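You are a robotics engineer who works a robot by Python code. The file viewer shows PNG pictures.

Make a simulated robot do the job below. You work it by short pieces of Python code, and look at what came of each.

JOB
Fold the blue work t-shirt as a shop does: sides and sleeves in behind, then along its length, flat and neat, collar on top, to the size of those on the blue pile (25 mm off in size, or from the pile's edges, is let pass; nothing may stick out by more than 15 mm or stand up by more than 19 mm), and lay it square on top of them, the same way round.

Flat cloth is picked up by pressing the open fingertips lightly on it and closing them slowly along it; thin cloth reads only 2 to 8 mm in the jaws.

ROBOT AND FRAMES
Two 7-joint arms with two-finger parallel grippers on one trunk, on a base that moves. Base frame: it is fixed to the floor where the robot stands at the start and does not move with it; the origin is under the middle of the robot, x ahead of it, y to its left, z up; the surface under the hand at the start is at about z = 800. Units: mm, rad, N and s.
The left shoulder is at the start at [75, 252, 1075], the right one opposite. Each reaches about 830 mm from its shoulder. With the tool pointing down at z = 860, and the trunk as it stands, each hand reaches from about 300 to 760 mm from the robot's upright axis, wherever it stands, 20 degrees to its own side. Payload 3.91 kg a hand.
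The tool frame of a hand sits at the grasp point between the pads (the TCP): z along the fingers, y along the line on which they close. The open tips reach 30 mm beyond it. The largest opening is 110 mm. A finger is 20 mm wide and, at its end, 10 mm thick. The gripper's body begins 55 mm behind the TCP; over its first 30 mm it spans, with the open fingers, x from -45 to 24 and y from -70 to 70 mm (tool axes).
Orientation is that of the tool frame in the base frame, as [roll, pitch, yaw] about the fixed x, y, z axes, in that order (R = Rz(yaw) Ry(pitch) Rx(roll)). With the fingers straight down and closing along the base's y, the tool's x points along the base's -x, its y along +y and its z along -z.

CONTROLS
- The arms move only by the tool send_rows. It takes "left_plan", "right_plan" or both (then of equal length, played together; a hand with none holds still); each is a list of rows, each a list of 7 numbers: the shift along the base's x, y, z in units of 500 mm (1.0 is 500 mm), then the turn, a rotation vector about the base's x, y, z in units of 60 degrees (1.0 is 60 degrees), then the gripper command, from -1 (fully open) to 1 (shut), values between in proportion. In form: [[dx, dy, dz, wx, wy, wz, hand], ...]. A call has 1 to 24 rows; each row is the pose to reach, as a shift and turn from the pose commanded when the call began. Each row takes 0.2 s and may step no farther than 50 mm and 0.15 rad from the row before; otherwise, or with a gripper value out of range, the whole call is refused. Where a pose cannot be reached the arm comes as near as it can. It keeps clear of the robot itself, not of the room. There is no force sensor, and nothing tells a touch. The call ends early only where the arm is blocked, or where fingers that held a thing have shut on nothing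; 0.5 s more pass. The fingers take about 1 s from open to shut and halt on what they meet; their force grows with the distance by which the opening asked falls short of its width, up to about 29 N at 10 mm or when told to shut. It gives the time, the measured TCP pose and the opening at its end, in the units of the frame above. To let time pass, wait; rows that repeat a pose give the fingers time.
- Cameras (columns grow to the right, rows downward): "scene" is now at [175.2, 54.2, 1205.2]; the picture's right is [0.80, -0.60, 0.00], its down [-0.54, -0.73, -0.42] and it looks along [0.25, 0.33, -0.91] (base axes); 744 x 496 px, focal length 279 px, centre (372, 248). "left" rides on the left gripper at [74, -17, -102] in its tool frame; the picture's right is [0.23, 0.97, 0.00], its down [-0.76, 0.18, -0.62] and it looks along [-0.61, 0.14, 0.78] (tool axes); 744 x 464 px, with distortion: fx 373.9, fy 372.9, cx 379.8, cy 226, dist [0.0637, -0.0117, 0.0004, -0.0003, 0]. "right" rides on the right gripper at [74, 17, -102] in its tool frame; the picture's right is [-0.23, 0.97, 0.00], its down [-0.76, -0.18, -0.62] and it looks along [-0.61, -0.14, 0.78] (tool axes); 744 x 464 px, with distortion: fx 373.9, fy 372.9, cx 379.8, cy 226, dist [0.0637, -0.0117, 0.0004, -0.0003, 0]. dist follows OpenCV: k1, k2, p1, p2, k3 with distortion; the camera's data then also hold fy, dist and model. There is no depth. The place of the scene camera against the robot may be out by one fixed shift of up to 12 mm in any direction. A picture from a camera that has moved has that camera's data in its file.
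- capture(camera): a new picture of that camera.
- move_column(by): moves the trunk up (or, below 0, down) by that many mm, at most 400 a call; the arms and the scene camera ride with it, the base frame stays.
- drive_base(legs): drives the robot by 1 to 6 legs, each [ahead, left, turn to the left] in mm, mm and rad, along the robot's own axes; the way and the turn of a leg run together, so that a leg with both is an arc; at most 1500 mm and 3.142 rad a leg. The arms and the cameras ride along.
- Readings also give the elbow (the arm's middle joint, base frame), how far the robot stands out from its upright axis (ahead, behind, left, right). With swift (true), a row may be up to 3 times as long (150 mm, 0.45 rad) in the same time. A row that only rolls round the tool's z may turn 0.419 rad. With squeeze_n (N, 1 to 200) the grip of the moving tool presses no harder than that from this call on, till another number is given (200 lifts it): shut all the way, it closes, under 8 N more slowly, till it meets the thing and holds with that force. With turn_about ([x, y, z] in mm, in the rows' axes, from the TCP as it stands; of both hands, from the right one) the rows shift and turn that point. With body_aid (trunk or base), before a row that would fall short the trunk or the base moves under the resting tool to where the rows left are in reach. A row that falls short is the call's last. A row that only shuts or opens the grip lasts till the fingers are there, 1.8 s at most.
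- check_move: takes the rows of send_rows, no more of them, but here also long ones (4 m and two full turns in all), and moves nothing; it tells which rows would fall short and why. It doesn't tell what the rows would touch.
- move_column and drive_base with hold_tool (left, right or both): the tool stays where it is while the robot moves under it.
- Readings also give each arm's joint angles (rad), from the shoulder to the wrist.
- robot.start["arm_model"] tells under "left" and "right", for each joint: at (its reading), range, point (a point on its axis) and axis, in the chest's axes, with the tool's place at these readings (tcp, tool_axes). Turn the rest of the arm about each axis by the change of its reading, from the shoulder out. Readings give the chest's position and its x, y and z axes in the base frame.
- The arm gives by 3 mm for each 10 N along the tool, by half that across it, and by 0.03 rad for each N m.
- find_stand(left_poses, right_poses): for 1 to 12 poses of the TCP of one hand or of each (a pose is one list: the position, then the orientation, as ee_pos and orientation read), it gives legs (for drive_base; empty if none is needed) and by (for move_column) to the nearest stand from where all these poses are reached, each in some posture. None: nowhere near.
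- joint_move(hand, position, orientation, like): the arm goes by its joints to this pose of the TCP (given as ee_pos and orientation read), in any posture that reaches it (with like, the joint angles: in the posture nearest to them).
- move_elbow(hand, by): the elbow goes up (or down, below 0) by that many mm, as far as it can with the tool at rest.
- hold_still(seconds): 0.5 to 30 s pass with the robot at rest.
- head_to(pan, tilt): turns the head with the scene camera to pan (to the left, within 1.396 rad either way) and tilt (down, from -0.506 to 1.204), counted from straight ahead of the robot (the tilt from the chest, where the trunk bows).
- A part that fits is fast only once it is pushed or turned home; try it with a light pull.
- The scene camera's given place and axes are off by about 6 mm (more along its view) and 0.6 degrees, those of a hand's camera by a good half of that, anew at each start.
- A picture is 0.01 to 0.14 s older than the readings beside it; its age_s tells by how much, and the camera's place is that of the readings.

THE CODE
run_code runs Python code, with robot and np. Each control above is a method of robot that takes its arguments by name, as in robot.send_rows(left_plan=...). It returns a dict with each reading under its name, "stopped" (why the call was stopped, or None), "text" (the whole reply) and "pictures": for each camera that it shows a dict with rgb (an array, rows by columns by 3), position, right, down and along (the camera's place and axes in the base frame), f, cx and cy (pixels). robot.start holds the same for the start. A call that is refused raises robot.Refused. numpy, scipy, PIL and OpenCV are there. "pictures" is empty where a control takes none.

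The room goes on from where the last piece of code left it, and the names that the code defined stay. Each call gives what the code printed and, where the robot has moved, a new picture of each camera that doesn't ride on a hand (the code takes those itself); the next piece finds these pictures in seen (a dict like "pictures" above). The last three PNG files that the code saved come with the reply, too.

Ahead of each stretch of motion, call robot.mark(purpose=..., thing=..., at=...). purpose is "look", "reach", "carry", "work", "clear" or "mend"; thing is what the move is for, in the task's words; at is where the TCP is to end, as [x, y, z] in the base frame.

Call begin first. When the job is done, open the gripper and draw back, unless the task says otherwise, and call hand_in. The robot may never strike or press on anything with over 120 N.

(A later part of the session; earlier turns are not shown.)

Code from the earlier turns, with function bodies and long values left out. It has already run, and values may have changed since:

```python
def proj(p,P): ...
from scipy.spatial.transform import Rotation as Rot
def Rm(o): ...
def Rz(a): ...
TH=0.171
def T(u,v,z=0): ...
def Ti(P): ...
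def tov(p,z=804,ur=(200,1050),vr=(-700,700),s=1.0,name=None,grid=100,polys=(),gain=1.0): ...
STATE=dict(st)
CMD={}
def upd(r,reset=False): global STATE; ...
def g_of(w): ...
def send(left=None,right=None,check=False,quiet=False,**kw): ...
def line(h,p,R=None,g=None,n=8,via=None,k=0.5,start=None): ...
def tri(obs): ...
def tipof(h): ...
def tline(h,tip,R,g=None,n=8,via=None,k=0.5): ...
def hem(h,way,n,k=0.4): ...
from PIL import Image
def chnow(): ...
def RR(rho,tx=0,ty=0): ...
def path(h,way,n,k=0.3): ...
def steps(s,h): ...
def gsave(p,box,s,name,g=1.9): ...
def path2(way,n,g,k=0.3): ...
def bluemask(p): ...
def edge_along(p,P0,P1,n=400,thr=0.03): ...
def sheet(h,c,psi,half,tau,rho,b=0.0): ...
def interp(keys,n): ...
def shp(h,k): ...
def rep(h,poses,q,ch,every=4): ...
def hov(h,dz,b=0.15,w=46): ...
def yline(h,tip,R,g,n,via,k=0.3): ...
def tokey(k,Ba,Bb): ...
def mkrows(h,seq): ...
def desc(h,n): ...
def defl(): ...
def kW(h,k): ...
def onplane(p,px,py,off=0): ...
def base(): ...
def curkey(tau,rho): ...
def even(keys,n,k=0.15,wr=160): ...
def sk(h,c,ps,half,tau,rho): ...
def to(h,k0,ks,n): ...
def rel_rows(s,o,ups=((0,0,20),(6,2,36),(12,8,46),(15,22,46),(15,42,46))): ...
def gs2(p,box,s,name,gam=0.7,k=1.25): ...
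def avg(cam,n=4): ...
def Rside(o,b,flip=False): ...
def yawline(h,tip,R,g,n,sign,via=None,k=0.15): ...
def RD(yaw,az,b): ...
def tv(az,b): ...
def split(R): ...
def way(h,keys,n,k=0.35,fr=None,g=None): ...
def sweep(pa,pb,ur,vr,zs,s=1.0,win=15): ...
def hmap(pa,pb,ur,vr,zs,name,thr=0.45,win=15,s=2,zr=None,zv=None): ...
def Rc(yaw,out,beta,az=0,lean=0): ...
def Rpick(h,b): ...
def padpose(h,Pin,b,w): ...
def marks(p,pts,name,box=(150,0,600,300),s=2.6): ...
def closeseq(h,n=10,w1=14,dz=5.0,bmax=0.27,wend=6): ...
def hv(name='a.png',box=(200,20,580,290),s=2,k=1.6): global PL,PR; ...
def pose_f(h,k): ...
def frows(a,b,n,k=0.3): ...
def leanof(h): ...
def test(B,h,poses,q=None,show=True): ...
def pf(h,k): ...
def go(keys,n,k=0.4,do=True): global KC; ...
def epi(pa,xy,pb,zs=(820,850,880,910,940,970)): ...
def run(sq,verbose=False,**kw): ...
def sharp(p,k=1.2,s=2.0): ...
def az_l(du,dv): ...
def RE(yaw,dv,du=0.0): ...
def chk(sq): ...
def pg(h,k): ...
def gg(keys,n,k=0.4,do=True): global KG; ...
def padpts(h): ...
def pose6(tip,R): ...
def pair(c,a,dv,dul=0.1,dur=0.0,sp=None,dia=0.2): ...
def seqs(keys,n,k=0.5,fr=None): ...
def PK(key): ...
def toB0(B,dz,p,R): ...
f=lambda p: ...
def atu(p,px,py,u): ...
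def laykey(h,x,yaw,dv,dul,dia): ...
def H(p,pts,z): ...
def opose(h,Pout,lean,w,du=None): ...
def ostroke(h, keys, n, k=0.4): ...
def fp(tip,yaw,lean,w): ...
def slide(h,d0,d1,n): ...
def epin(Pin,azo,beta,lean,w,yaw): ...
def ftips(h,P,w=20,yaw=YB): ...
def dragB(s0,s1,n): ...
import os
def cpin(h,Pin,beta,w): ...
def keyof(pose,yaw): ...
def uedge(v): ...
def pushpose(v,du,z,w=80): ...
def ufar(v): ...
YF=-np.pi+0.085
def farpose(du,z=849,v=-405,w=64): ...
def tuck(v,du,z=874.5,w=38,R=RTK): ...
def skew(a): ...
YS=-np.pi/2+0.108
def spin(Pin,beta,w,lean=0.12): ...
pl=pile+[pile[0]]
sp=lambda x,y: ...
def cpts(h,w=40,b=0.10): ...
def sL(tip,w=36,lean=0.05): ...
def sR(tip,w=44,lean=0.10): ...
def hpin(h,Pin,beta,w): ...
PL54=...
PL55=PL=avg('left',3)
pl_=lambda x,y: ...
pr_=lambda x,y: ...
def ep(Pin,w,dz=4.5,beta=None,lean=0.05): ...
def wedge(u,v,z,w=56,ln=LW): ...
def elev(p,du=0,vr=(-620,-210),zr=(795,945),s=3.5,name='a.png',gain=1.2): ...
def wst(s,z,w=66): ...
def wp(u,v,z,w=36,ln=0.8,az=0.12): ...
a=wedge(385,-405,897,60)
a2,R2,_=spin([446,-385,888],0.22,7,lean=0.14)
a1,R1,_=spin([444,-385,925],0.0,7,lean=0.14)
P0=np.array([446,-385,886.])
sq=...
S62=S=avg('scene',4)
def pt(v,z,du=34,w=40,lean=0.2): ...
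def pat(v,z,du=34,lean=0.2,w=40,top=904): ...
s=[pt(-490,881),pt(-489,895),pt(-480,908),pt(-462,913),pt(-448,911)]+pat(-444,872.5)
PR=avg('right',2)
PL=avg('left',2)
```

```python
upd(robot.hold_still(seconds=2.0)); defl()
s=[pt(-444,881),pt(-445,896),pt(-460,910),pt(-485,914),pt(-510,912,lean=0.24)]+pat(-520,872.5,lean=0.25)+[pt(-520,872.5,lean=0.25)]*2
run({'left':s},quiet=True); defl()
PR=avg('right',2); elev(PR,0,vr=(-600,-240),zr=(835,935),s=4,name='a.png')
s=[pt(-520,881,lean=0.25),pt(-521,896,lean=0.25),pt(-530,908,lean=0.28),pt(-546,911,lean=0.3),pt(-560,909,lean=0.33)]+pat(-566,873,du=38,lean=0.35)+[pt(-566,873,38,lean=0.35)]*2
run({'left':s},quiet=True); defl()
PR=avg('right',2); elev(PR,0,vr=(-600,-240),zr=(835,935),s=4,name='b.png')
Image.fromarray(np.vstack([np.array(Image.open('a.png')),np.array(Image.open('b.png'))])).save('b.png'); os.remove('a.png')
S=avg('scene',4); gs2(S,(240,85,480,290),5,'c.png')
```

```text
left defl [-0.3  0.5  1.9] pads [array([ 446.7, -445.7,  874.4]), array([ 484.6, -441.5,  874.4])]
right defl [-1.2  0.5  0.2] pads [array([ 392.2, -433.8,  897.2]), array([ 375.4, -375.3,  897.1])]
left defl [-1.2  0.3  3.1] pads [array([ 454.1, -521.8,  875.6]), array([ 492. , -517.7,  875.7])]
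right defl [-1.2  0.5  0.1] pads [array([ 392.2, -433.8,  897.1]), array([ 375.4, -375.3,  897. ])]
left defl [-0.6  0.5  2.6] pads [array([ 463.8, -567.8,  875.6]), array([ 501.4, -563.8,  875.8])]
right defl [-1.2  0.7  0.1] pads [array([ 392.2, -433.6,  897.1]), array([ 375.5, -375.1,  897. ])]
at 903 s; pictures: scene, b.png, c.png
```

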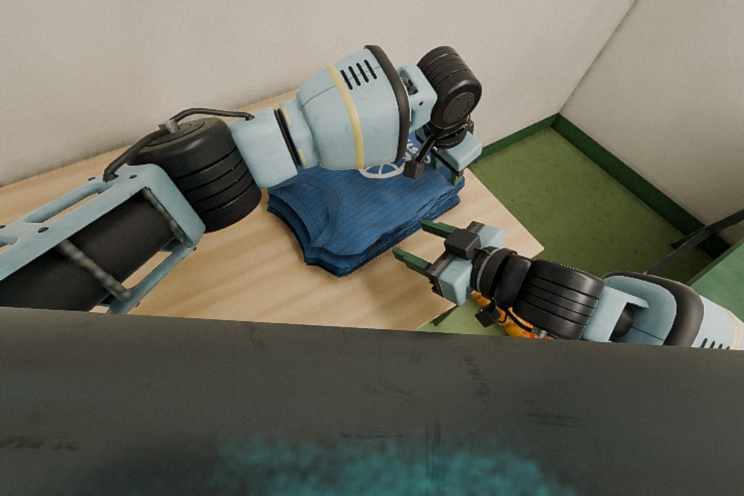

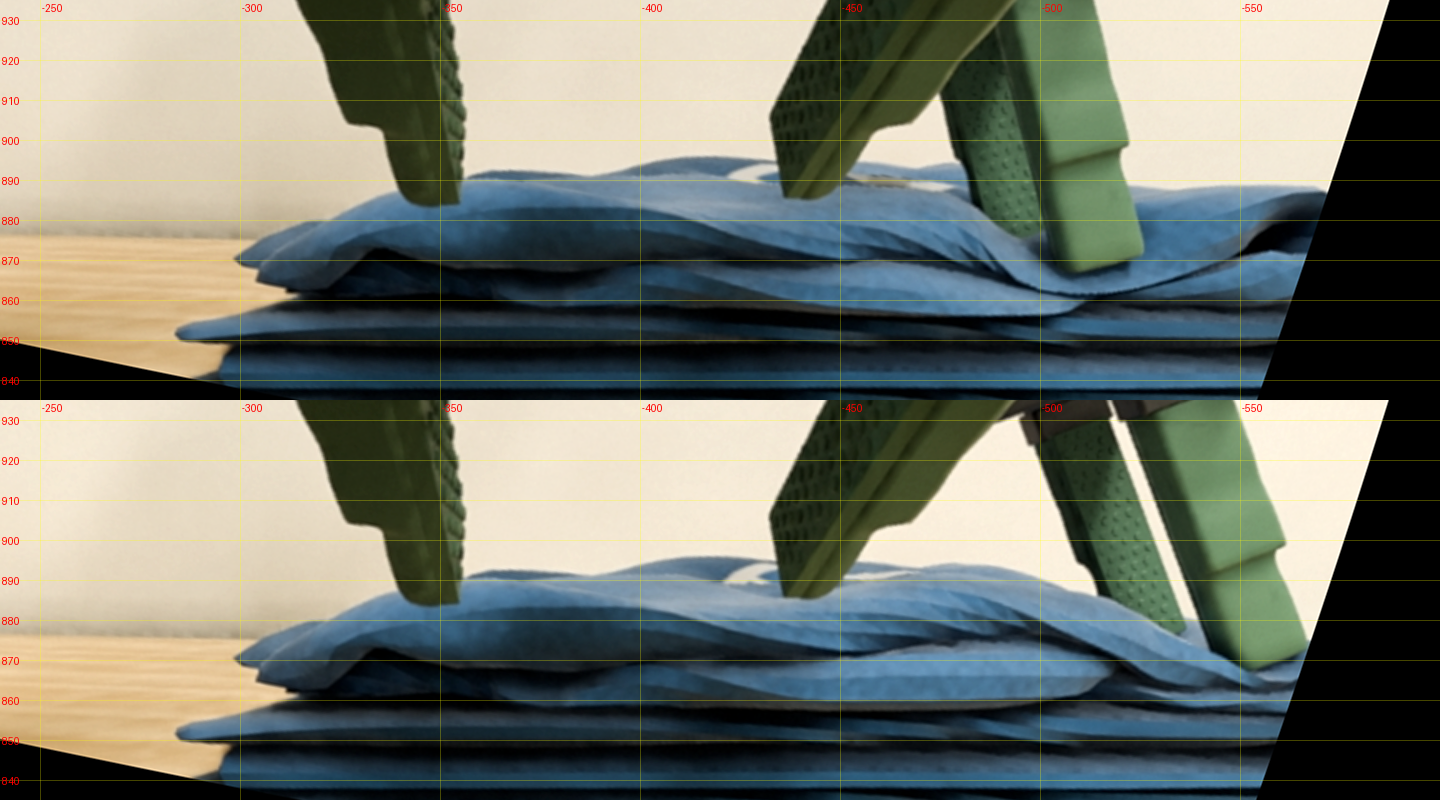

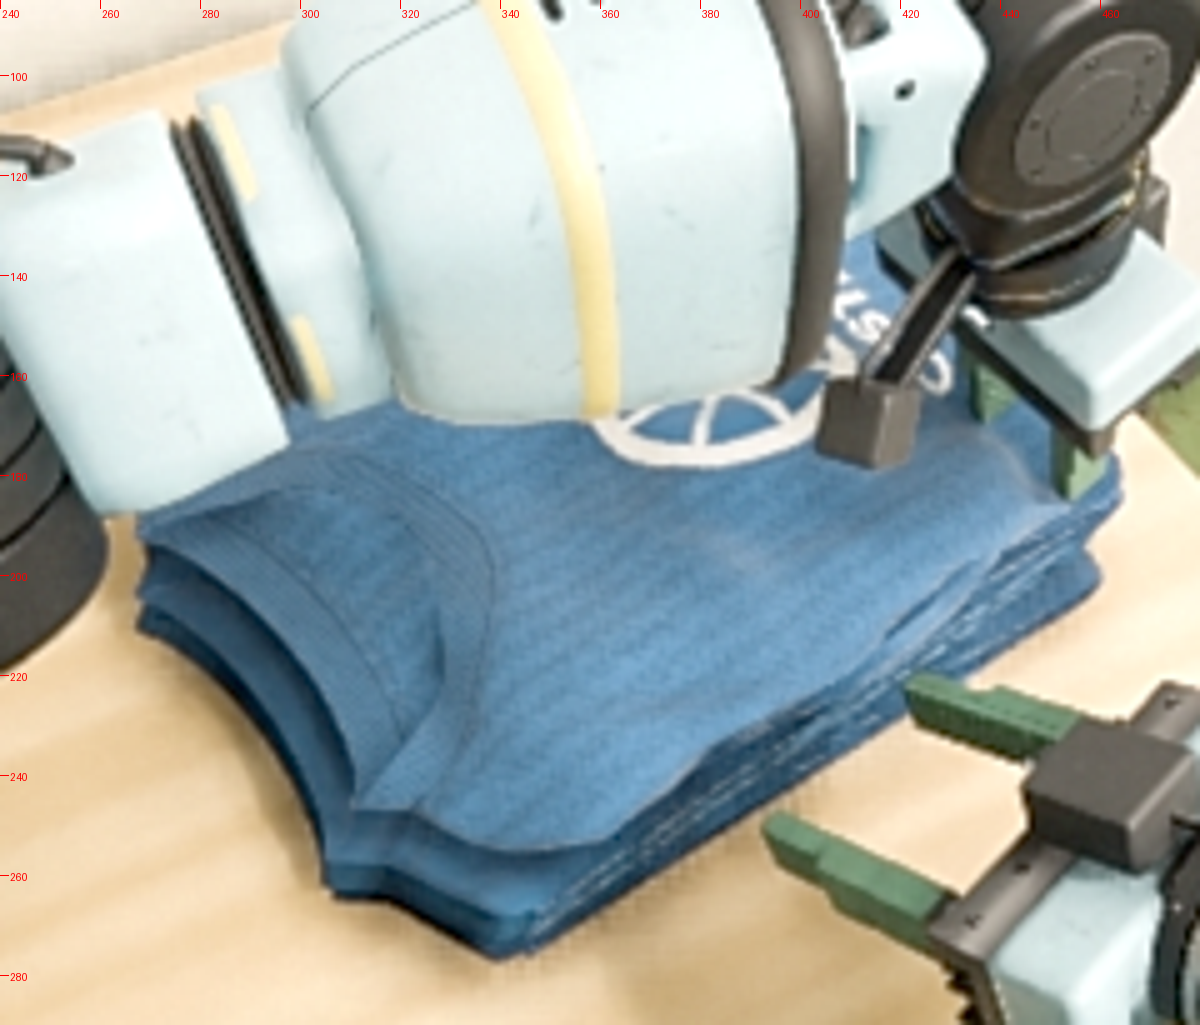

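```python
print(Ti(PR['position']))
def P_(u,v,z,lean,w=44): return fp([u,v,z],YS,lean,w)
def hop(a,b,zc,la,lb,wa,wb,top=910,n=4,dwell=1):
    """from the press at a=(u,v) to a press at b, at height zc"""
    o=[P_(*a,882,la,wa),P_(a[0]+0.04*(b[0]-a[0]),a[1]+0.04*(b[1]-a[1]),897,la,wa)]
    for s in np.linspace(0,1,n+2)[1:-1]:
        o.append(P_(a[0]+s*(b[0]-a[0]),a[1]+s*(b[1]-a[1]),top+4*np.sin(np.pi*s),la+s*(lb-la),wa+s*(wb-wa)))
    return o+[P_(*b,z,lb,wb) for z in (903,890,880,zc+1)]+[P_(*b,zc,lb,wb)]*(1+dwell)
A0=(uedge(-566)+38,-566)
s1=hop(A0,(572,-566),874,0.35,0.45,40,56)
s2=hop((572,-566),(672,-552),874.5,0.45,0.58,56,56)
print(chk({'left':s1[::3]+s2[::3]+[s2[-1]]}))
robot.mark(purpose='work',thing='fold end of the blue t-shirt, pressed flat',at=[float(x) for x in T(*s2[-1][0])])
run({'left':s1},quiet=True); defl()
PL=avg('left',2); gs2(PL,(100,0,744,330),2,'a.png')
run({'left':s2},quiet=True); defl()
PL=avg('left',2); gs2(PL,(100,0,744,330),2,'c.png')
PR=avg('right',2); elev(PR,0,vr=(-600,-240),zr=(835,935),s=4,name='b.png')
```

```text
[ 237.872 -426.522  900.887]
every row is in reach
left defl [-0.7  0.7  1.1] pads [array([ 543.6, -568.4,  875.3]), array([ 598.9, -562.4,  875. ])]
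right defl [-1.   0.5  0.2] pads [array([ 392.4, -433.8,  897.2]), array([ 375.6, -375.3,  897.1])]
left defl [-0.3  0.1  1.9] pads [array([ 644. , -554.8,  876.4]), array([ 699.3, -548.9,  876.4])]
right defl [-1.2  0.5  0.3] pads [array([ 392.2, -433.8,  897.3]), array([ 375.4, -375.3,  897.2])]
at 909 s; pictures: scene, a.png, c.png, b.png
```

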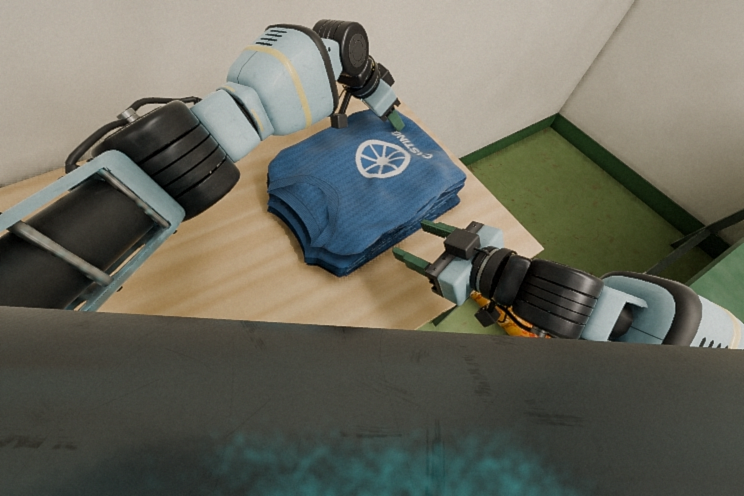

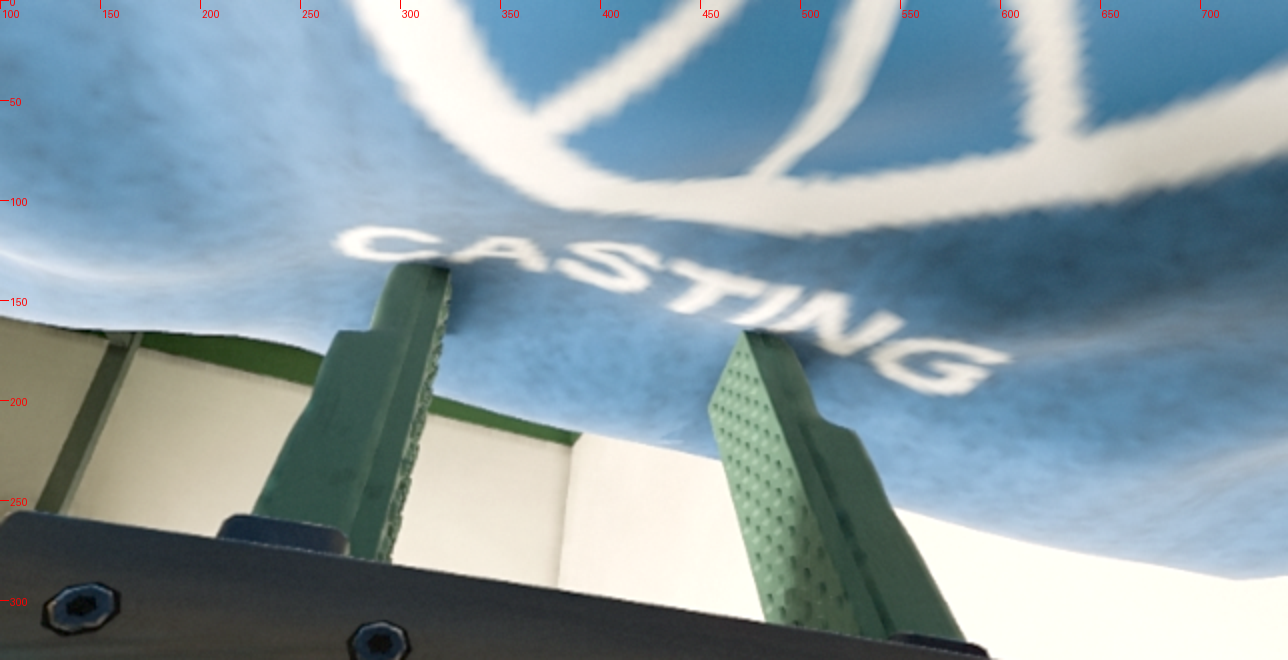

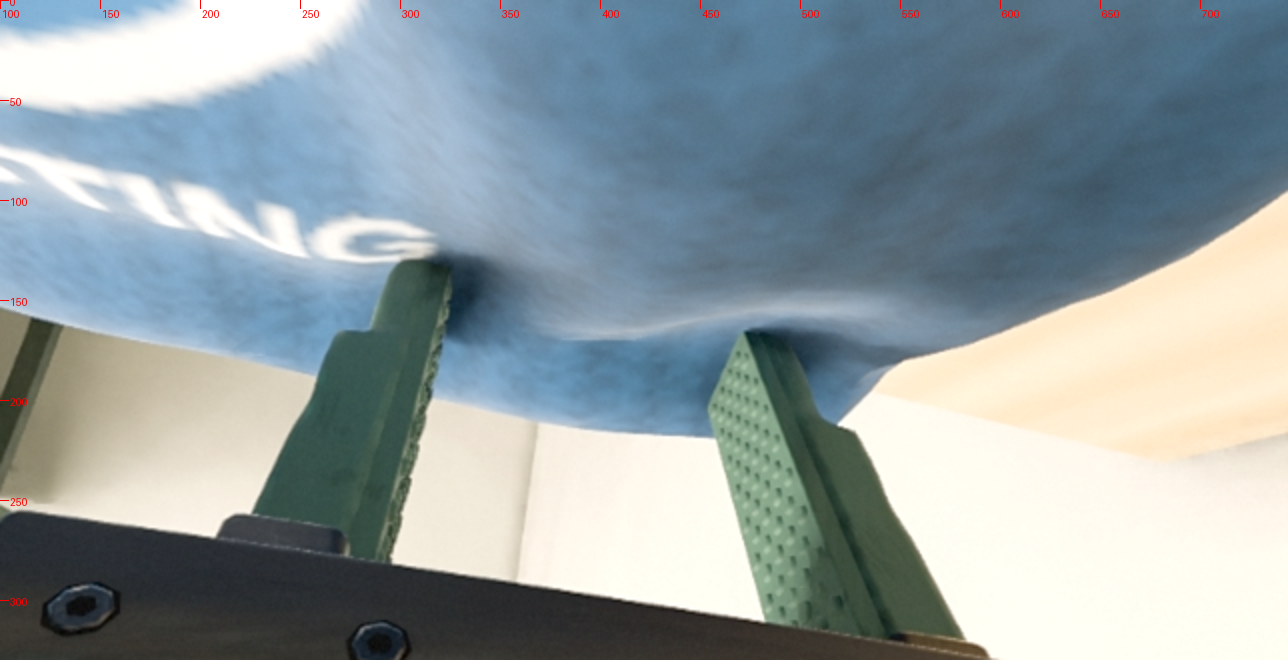

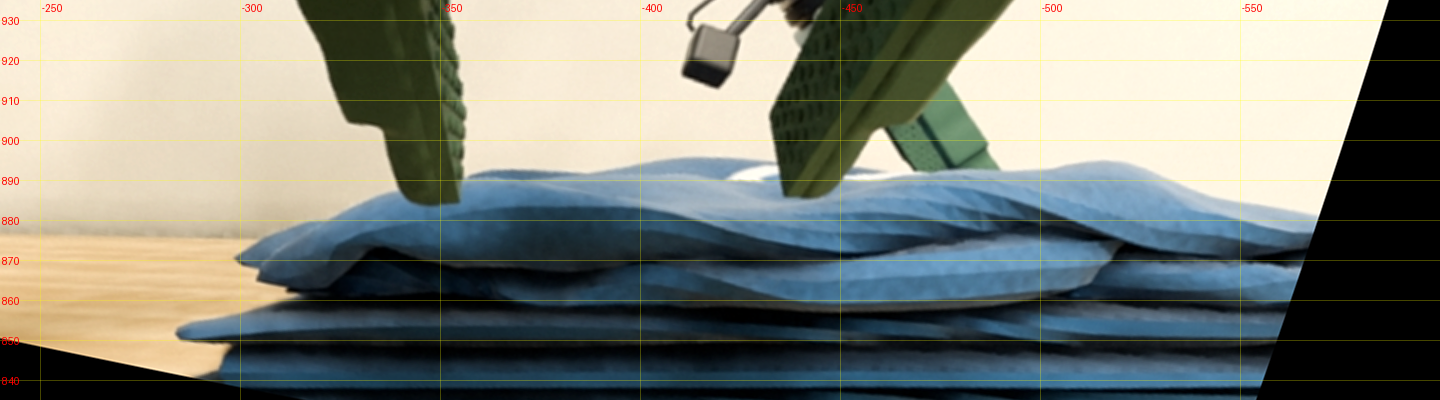

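```python
t0=tipof('left')
s=[P_(672,-552,883,0.58,56),P_(672,-550,898,0.58,58)]
send(left=s,quiet=True)
s=way('left',[([676,-500,950],YS,YS,0.5),([690,-370,1000],YS,YS,0.25),([692,-262,1005],YS,YS,0.06)],14,k=0.45,g=g_of(96))
robot.mark(purpose='reach',thing='far side of the blue t-shirt',at=[float(x) for x in T(*s[-1][0])])
if run({'left':s}):
    PL63=PL=avg('left',4); PR63=PR=avg('right',4); S63=S=avg('scene',6)
    print(Ti(PL['position']))
    tov(PL,z=872,ur=(400,770),vr=(-640,-180),s=2.6,name='a.png',grid=25,polys=[pl],gain=1.15)
    elev(PR,0,vr=(-600,-240),zr=(835,935),s=4,name='b.png'); gs2(S,(240,85,480,290),5.5,'c.png')
```

```text
t 913.8 stopped None base [  78.4 -136.4] -0.582 chest [133.5, -136.7, 1182.9]
  left [ 691.4 -259.3 1034.6] rot [-0.049 -0.052 -1.459] w 96.6 q [1.815, 0.639, -1.176, 1.449, 1.414, -1.789, -0.113] elb [ 595.   35. 1143.]
  right [ 358.9 -411.9  911.9] rot [ 0.144 -1.042  0.254] w 60.9 q [0.906, 0.878, -1.115, 2.414, -2.862, 0.812, -2.498] elb [ -42. -646.  978.]
[ 660.341 -187.347 1128.912]
at 914 s; pictures: scene, a.png, b.png, c.png
```

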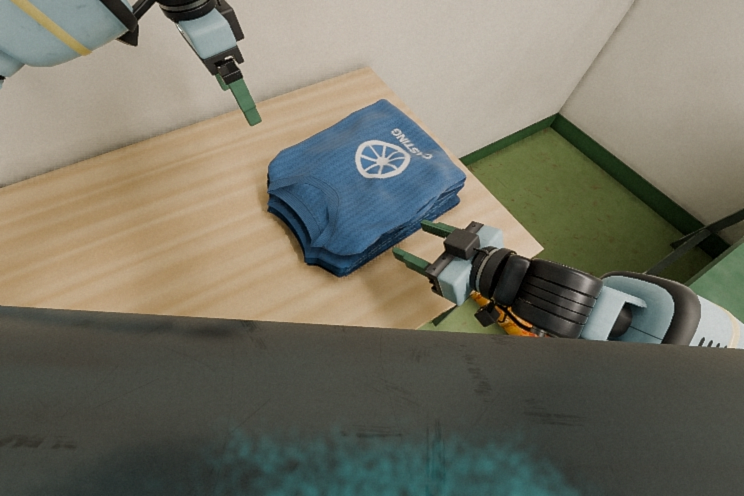

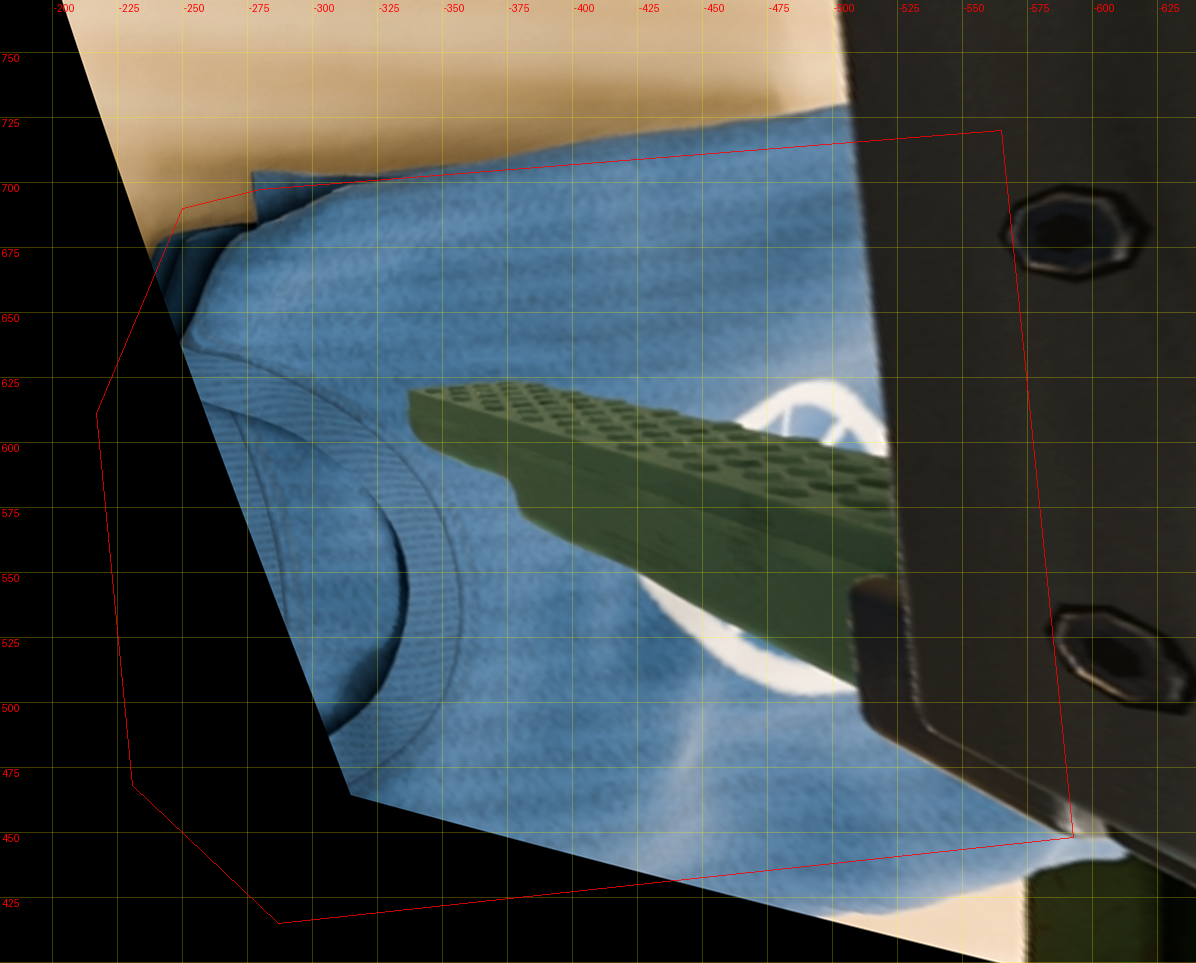

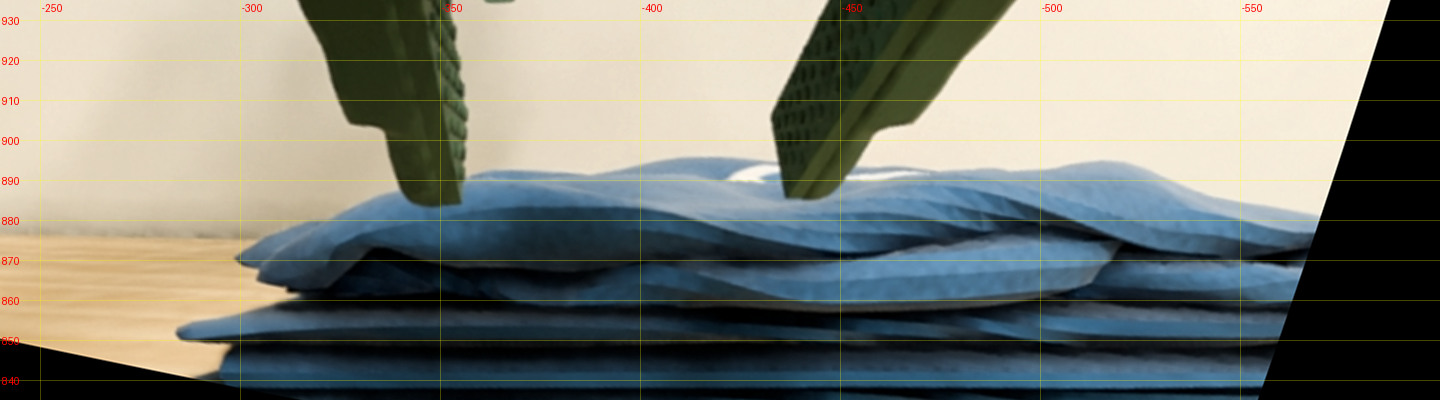

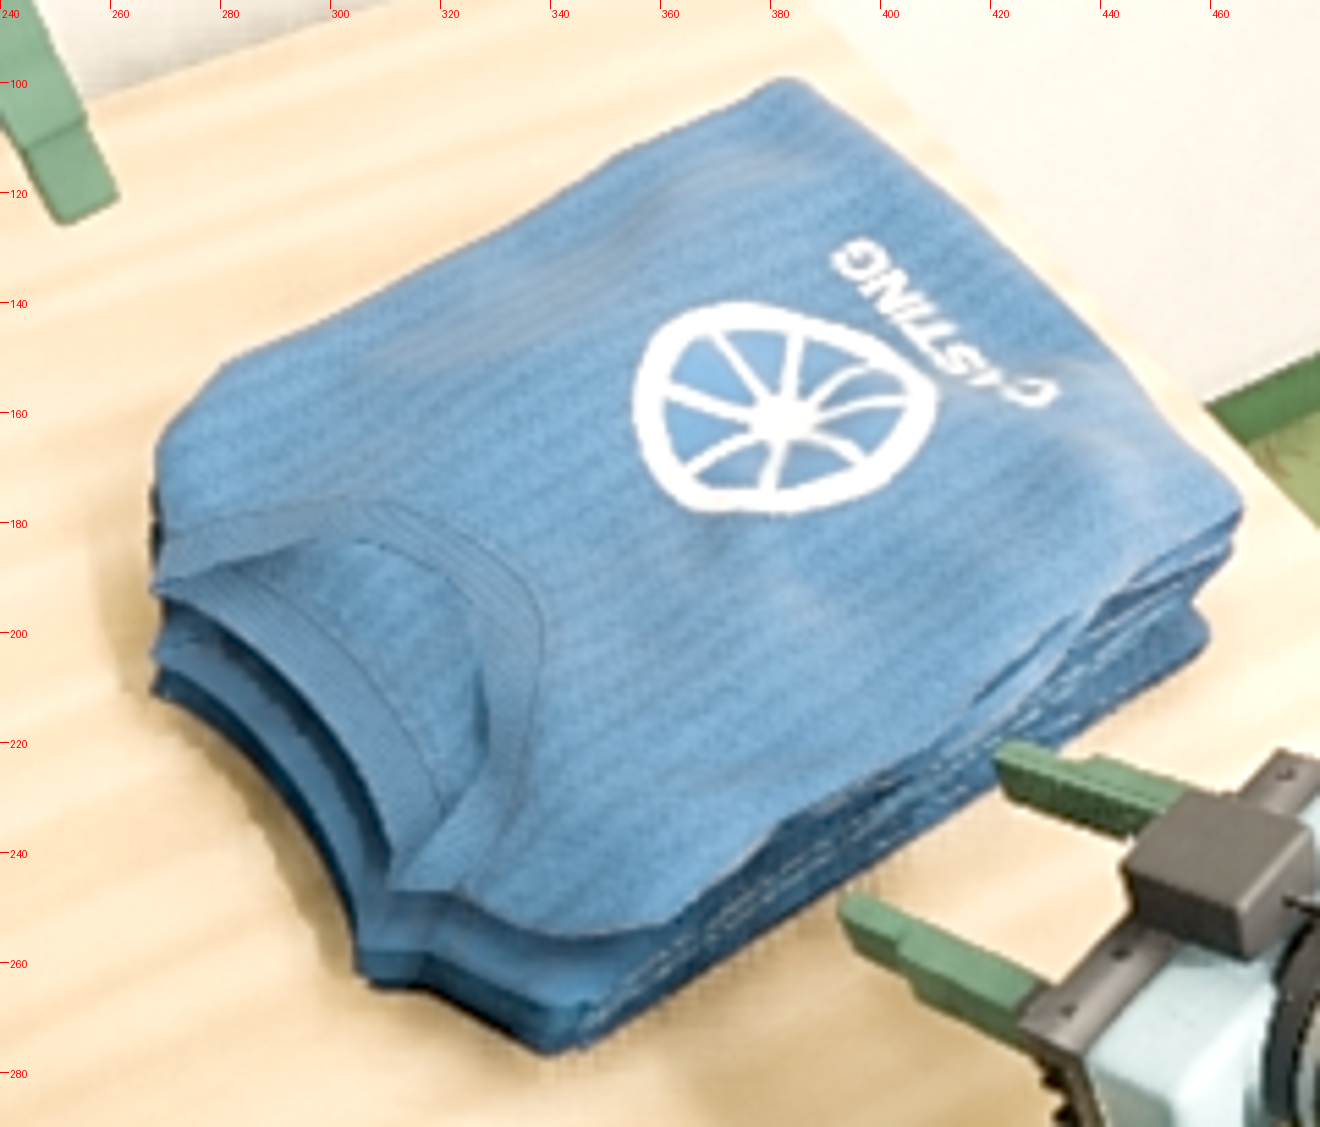

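```python
print(YF)
YQ=-np.pi+0.11
def fq(u,v,z,w=14,ln=0.25): return fp([u,v,z],YQ,ln,w)
k=keyof(fq(728,-300,935,w=70),YQ)
s=way('left',[k],15,k=0.5,g=g_of(70))
print(steps(s,'left'),chk({'left':s+[fq(728,-290,869),fq(690,-294,869)]}))
robot.mark(purpose='reach',thing="far hem corner of the blue t-shirt",at=[float(x) for x in T(*fq(728,-290,869)[0])])
if run({'left':s}):
    PL64=PL=avg('left',4); print(Ti(PL['position']))
    gs2(PL,(100,0,744,330),2.1,'a.png')
    tov(PL,z=872,ur=(600,790),vr=(-620,-200),s=3.2,name='b.png',grid=25,polys=[pl],gain=1.3)
```

```text
-3.056592653589793
[7.865 0.135] every row is in reach
t 917.3 stopped None base [  78.4 -136.4] -0.582 chest [133.4, -136.6, 1182.9]
  left [ 734.7 -298.4  964.2] rot [-0.375 -0.019 -3.006] w 69.6 q [1.803, 0.337, -1.208, 0.731, 1.456, -1.777, -2.061] elb [ 576.  -63. 1133.]
  right [ 359.  -411.8  912. ] rot [ 0.144 -1.042  0.254] w 60.9 q [0.906, 0.878, -1.115, 2.414, -2.862, 0.812, -2.498] elb [ -42. -646.  978.]
[ 822.13  -269.67  1042.957]
at 917 s; pictures: scene, a.png, b.png
```

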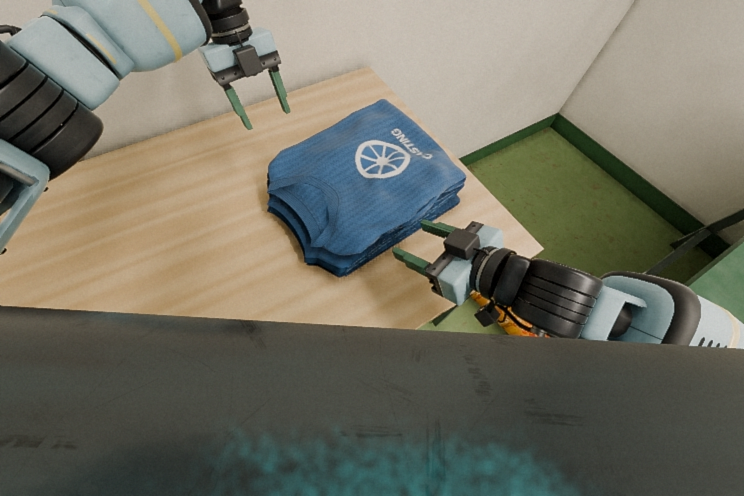

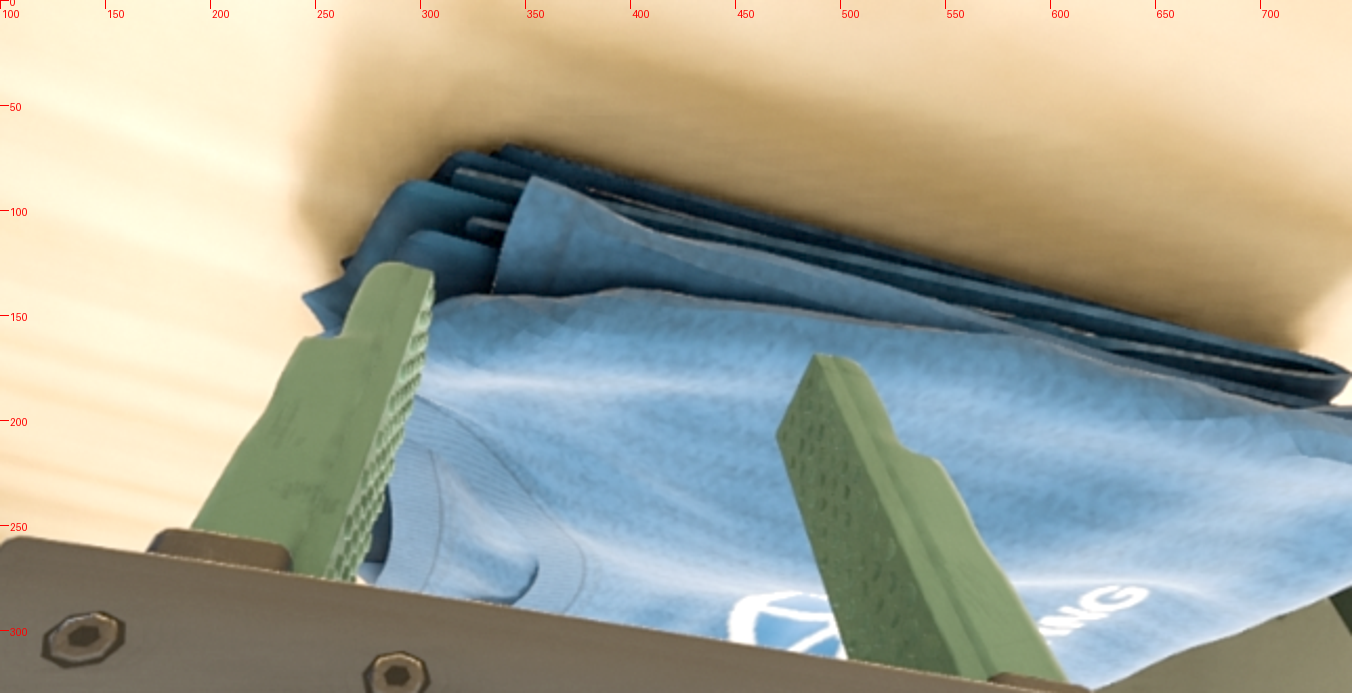

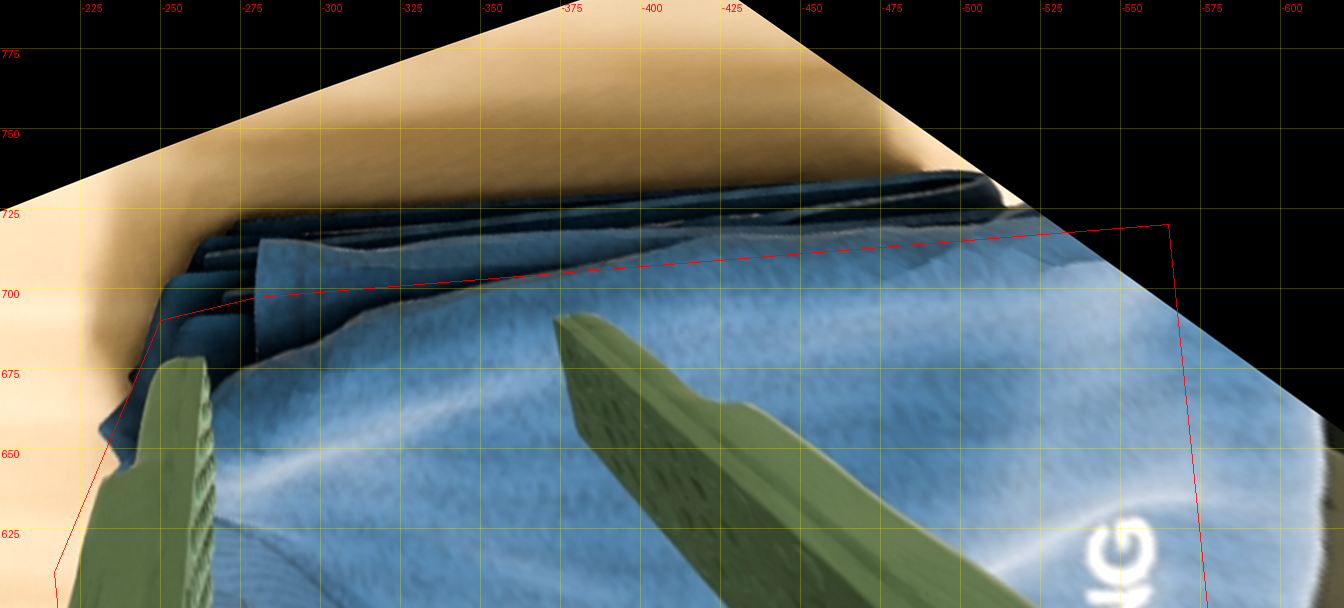

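```python
a_=lambda x,y:(100+x/2.1,y/2.1); b_=lambda x,y:(230+x/2.6,y/2.6); c_=lambda x,y:(200+x/2.4,y/2.4)
print('top hem line end',tri([(PL64,*a_(467,222)),(PL54,*b_(499,138)),(PL55,*c_(570,222))]))
print('2nd hem line end',tri([(PL64,*a_(453,171)),(PL54,*b_(445,100)),(PL55,*c_(505,177))]))
print('3rd hem end',tri([(PL64,*a_(503,146)),(PL54,*b_(495,73)),(PL55,*c_(531,137))]))
print('my hem corner',tri([(PL64,*a_(532,177)),(PL63,*proj(PL63,T(704.5,-276.5,872)))]))
gs2(PL64,(520,110,744,240),6,'a.png',gam=0.5)
for v in (-325,-410,-450,-490):
    for ln in (0.25,0.1,0.0,-0.15):
        print(v,ln,chk({'left':[fq(742,v,900,70,ln),fq(742,v,857,70,ln)]})[:60])
for u in (725,740):
    for ln in (0.55,0.7): print('YS',u,ln,chk({'left':way('left',[([730,-400,950],YS,YS,0.3),([u,-540,865],YS,YS,ln)],12)})[:70])
```

```text
top hem line end (array([ 682.4, -268.5,  849.9]), [array([-0.9, -2.6]), array([0.1, 0.8]), array([1.7, 2.2])])
2nd hem line end (array([ 683.7, -261.3,  831. ]), [array([-0.8, -2.1]), array([ 0.4, -0.1]), array([1. , 2.4])])
3rd hem end (array([ 685.2, -273.6,  811.6]), [array([-0.7, -2.4]), array([ 0.2, -0.2]), array([1.2, 2.7])])
my hem corner (array([ 706.7, -281.9,  858.4]), [array([-0.9, -0.9]), array([-0.6,  0.8])])
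-325 0.25 left hand would fall short: row 1, 2 (row 1: the arm is stre
-325 0.1 every row is in reach
-325 0.0 every row is in reach
-325 -0.15 every row is in reach
-410 0.25 left hand would fall short: row 1, 2 (row 1: the arm is stre
-410 0.1 left hand would fall short: row 1, 2 (row 1: the arm is stre
-410 0.0 left hand would fall short: row 1, 2 (row 1: the arm is stre
-410 -0.15 left hand would fall short: row 2 (row 2: the arm is stretch
-450 0.25 left hand would fall short: row 1, 2 (row 1: the arm is stre
-450 0.1 left hand would fall short: row 1, 2 (row 1: the arm is stre
-450 0.0 left hand would fall short: row 1, 2 (row 1: the arm is stre
-450 -0.15 left hand would fall short: row 1, 2 (row 1: the arm is stre
-490 0.25 left hand would fall short: row 1, 2 (row 1: the arm is stre
-490 0.1 left hand would fall short: row 1, 2 (row 1: the arm is stre
-490 0.0 left hand would fall short: row 1, 2 (row 1: the arm is stre
-490 -0.15 left hand would fall short: row 1, 2 (row 1: the arm is stre
YS 725 0.55 left hand would fall short: row 11, 12 (row 11: the arm is stretched; 
YS 725 0.7 every row is in reach
YS 740 0.55 left hand would fall short: row 11, 12 (row 11: the arm is stretched; 
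YS 740 0.7 left hand would fall short: row 12 (row 12: the arm is stretched; shor
at 917 s; pictures: scene, a.png
```

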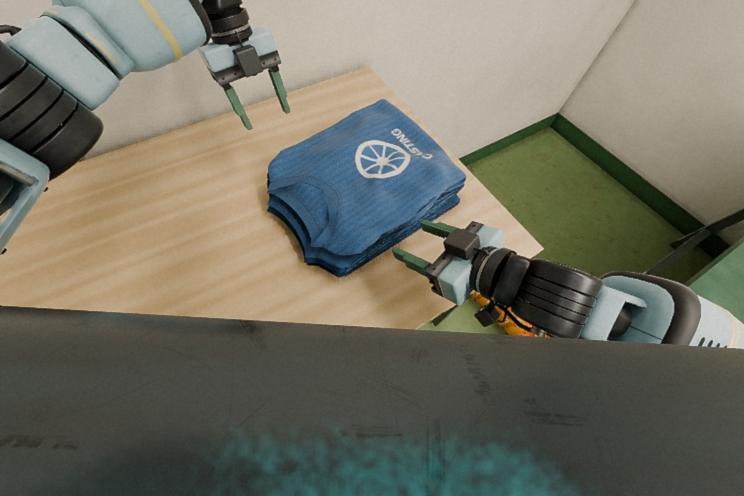

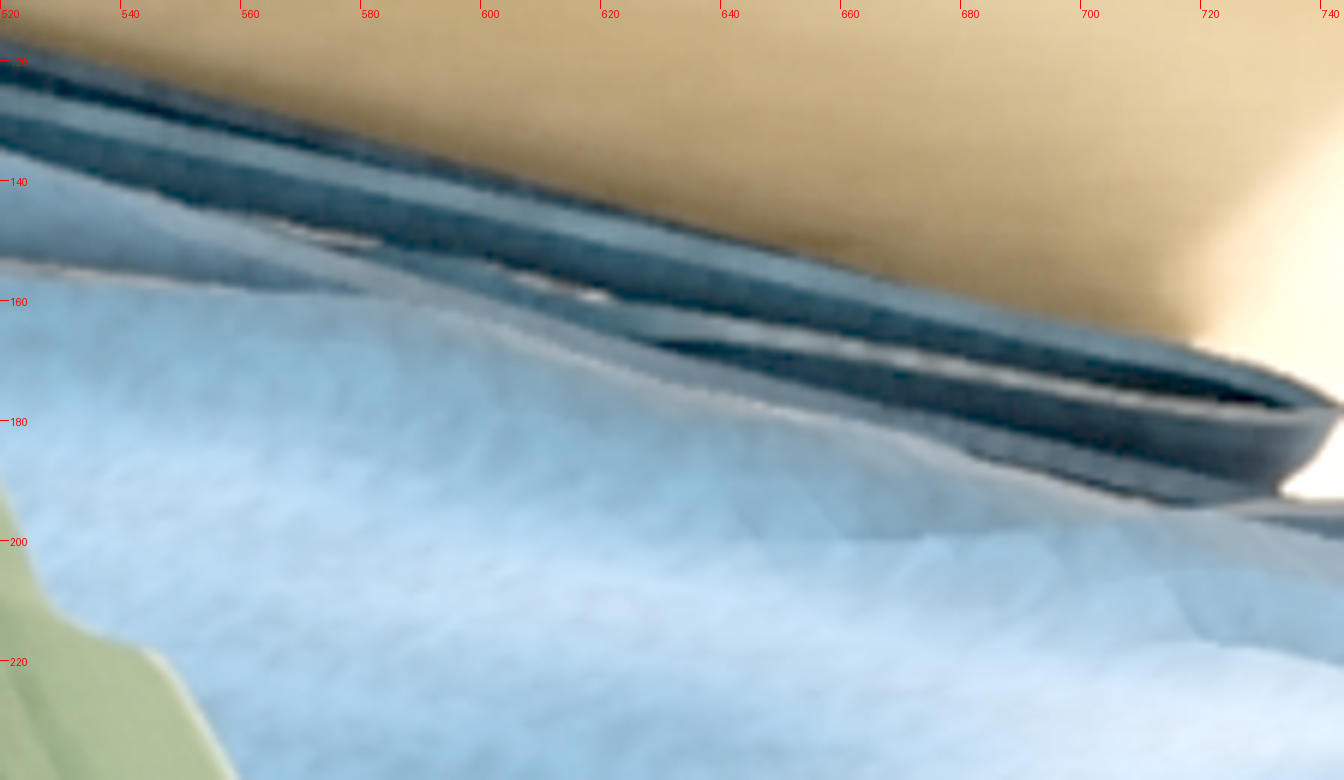

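```python
print('bottom fold corner',H(PL64,[(744,177),(718,167),(640,151)],815),H(PL64,[(718,167),(640,151),(560,131)],808),'mid',H(PL64,[(733,191),(700,186),(640,171)],831))
def pose6(x): return [float(a) for a in T(*x[0])]+[float(a) for a in Rot.from_matrix(Rz(TH)@x[1]).as_euler('xyz')]
for ln in (0.2,0.05):
    ps=[pose6(fq(735,-325,857,70,ln)),pose6(fq(750,-490,857,70,ln)),pose6(fq(750,-490,900,70,ln))]
    r=robot.find_stand(left_poses=ps); print(ln,r['text'])
print({k:v for k,v in STATE.items() if 'out' in k or 'stand' in k})
```

```text
bottom fold corner [(707, -587), (708, -561), (701, -499)] [(705, -570), (697, -506), (692, -440)] mid [(703, -572), (699, -548), (695, -498)]
0.2 legs: [[225.0, -75.0, 0.0]]
by: 0.0
0.05 legs: [[225.0, -75.0, 0.0]]
by: 0.0
{"left joints allow a turn about the tool's z of": [0.873, -5.061], 'stands out': [730.0, 280.0, 410.0, 570.0]}
at 917 s; pictures: scene
```

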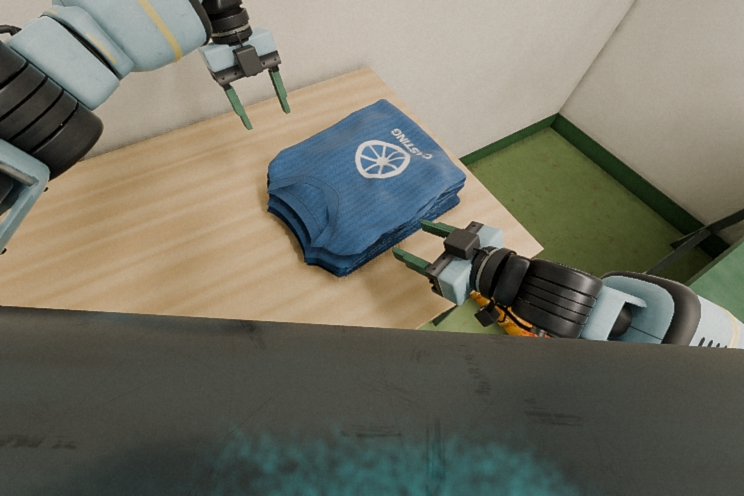

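```python
print(chk({'left':[fq(742,-490,900,70,0.0),fq(742,-490,857,70,0.0)]}))
for v in (-430,-490,-535):
    for az,ln in ((YS,0.55),(YS,0.7),(YS,0.85),(YS+0.15,0.8)):
        u=722+0.11*(-400-v)+10
        print(v,round(az-YS,2),ln,chk({'left':way('left',[([735,-380,950],YS,az,0.3),([u,v,900],YS,az,ln),([u,v,866],YS,az,ln)],14)})[:150])
```

```text
left hand would fall short: row 1, 2 (row 1: the arm is stretched; short by 139.0 mm and 0.175 rad; no clear posture reaches the last pose from here; it does with the base 100.0 mm ahead and 0.0 to the left and the trunk moved by -150.0; with body_aid the robot looks for a place from which the rows are in reach)
-430 0.0 0.55 every row is in reach
-430 0.0 0.7 every row is in reach
-430 0.0 0.85 every row is in reach
-430 0.15 0.8 every row is in reach
-490 0.0 0.55 every row is in reach
-490 0.0 0.7 every row is in reach
-490 0.0 0.85 every row is in reach
-490 0.15 0.8 every row is in reach
-535 0.0 0.55 left hand would fall short: row 8, 9, 10, 11, 12, 13, 14 (row 8: the arm is stretched; short by 21.0 mm and 0.035 rad; the last pose is in reach with 
-535 0.0 0.7 left hand would fall short: row 9, 10, 11, 12, 13, 14 (row 9: the arm is stretched; short by 12.0 mm and 0.017 rad; the last pose is in reach with the
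-535 0.0 0.85 every row is in reach
-535 0.15 0.8 every row is in reach
at 917 s; pictures: scene
```

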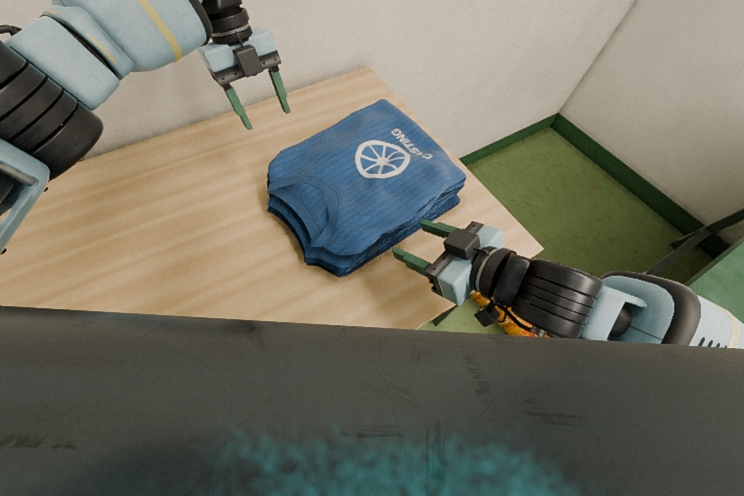

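```python
CMD['left']=[np.array(STATE['left_ee_pos']),Rm(STATE['left_orientation']),CMD['left'][2]]
def ufe(v): return 682.4+0.12*(-268.5-v)
def q1(du,z,v=-322,w=58,ln=0.08): return fq(ufe(v)+10+du,v+0.11*du,z,w,ln)
s=line('left',*q1(31,855),n=6,k=0.5)+[q1(27,855),q1(20,855),q1(13,856),q1(8,859),q1(5,865),q1(1,867.5),q1(-3,868),q1(-6,868)]
robot.mark(purpose='work',thing="far hem corner of the blue t-shirt, pushed in flush",at=[float(x) for x in T(*s[-1][0])])
run({'left':s},quiet=True); defl()
PL=avg('left',2); gs2(PL,(100,0,744,300),2,'c.png')
s=[q1(-2,868.5),q1(8,869),q1(20,873),q1(29,885),q1(32,905),q1(30,925),q1(28,938)]
run({'left':s},quiet=True)
PL65=PL=avg('left',4); print(Ti(PL['position']))
gs2(PL,(100,0,744,330),2.1,'a.png')
tov(PL,z=865,ur=(600,790),vr=(-620,-200),s=3.2,name='b.png',grid=25,polys=[[(ufe(-250),-250),(ufe(-570),-570)]],gain=1.3)
```

```text
left defl [ 0.7 -0.5  0.1] pads [array([ 690.2, -294.7,  868.1]), array([ 696.5, -351.8,  868.1])]
right defl [-0.9  0.4  0.1] pads [array([ 392.5, -434. ,  897.1]), array([ 375.7, -375.4,  897. ])]
[ 803.544 -292.104 1060.694]
at 923 s; pictures: scene, c.png, a.png, b.png
```

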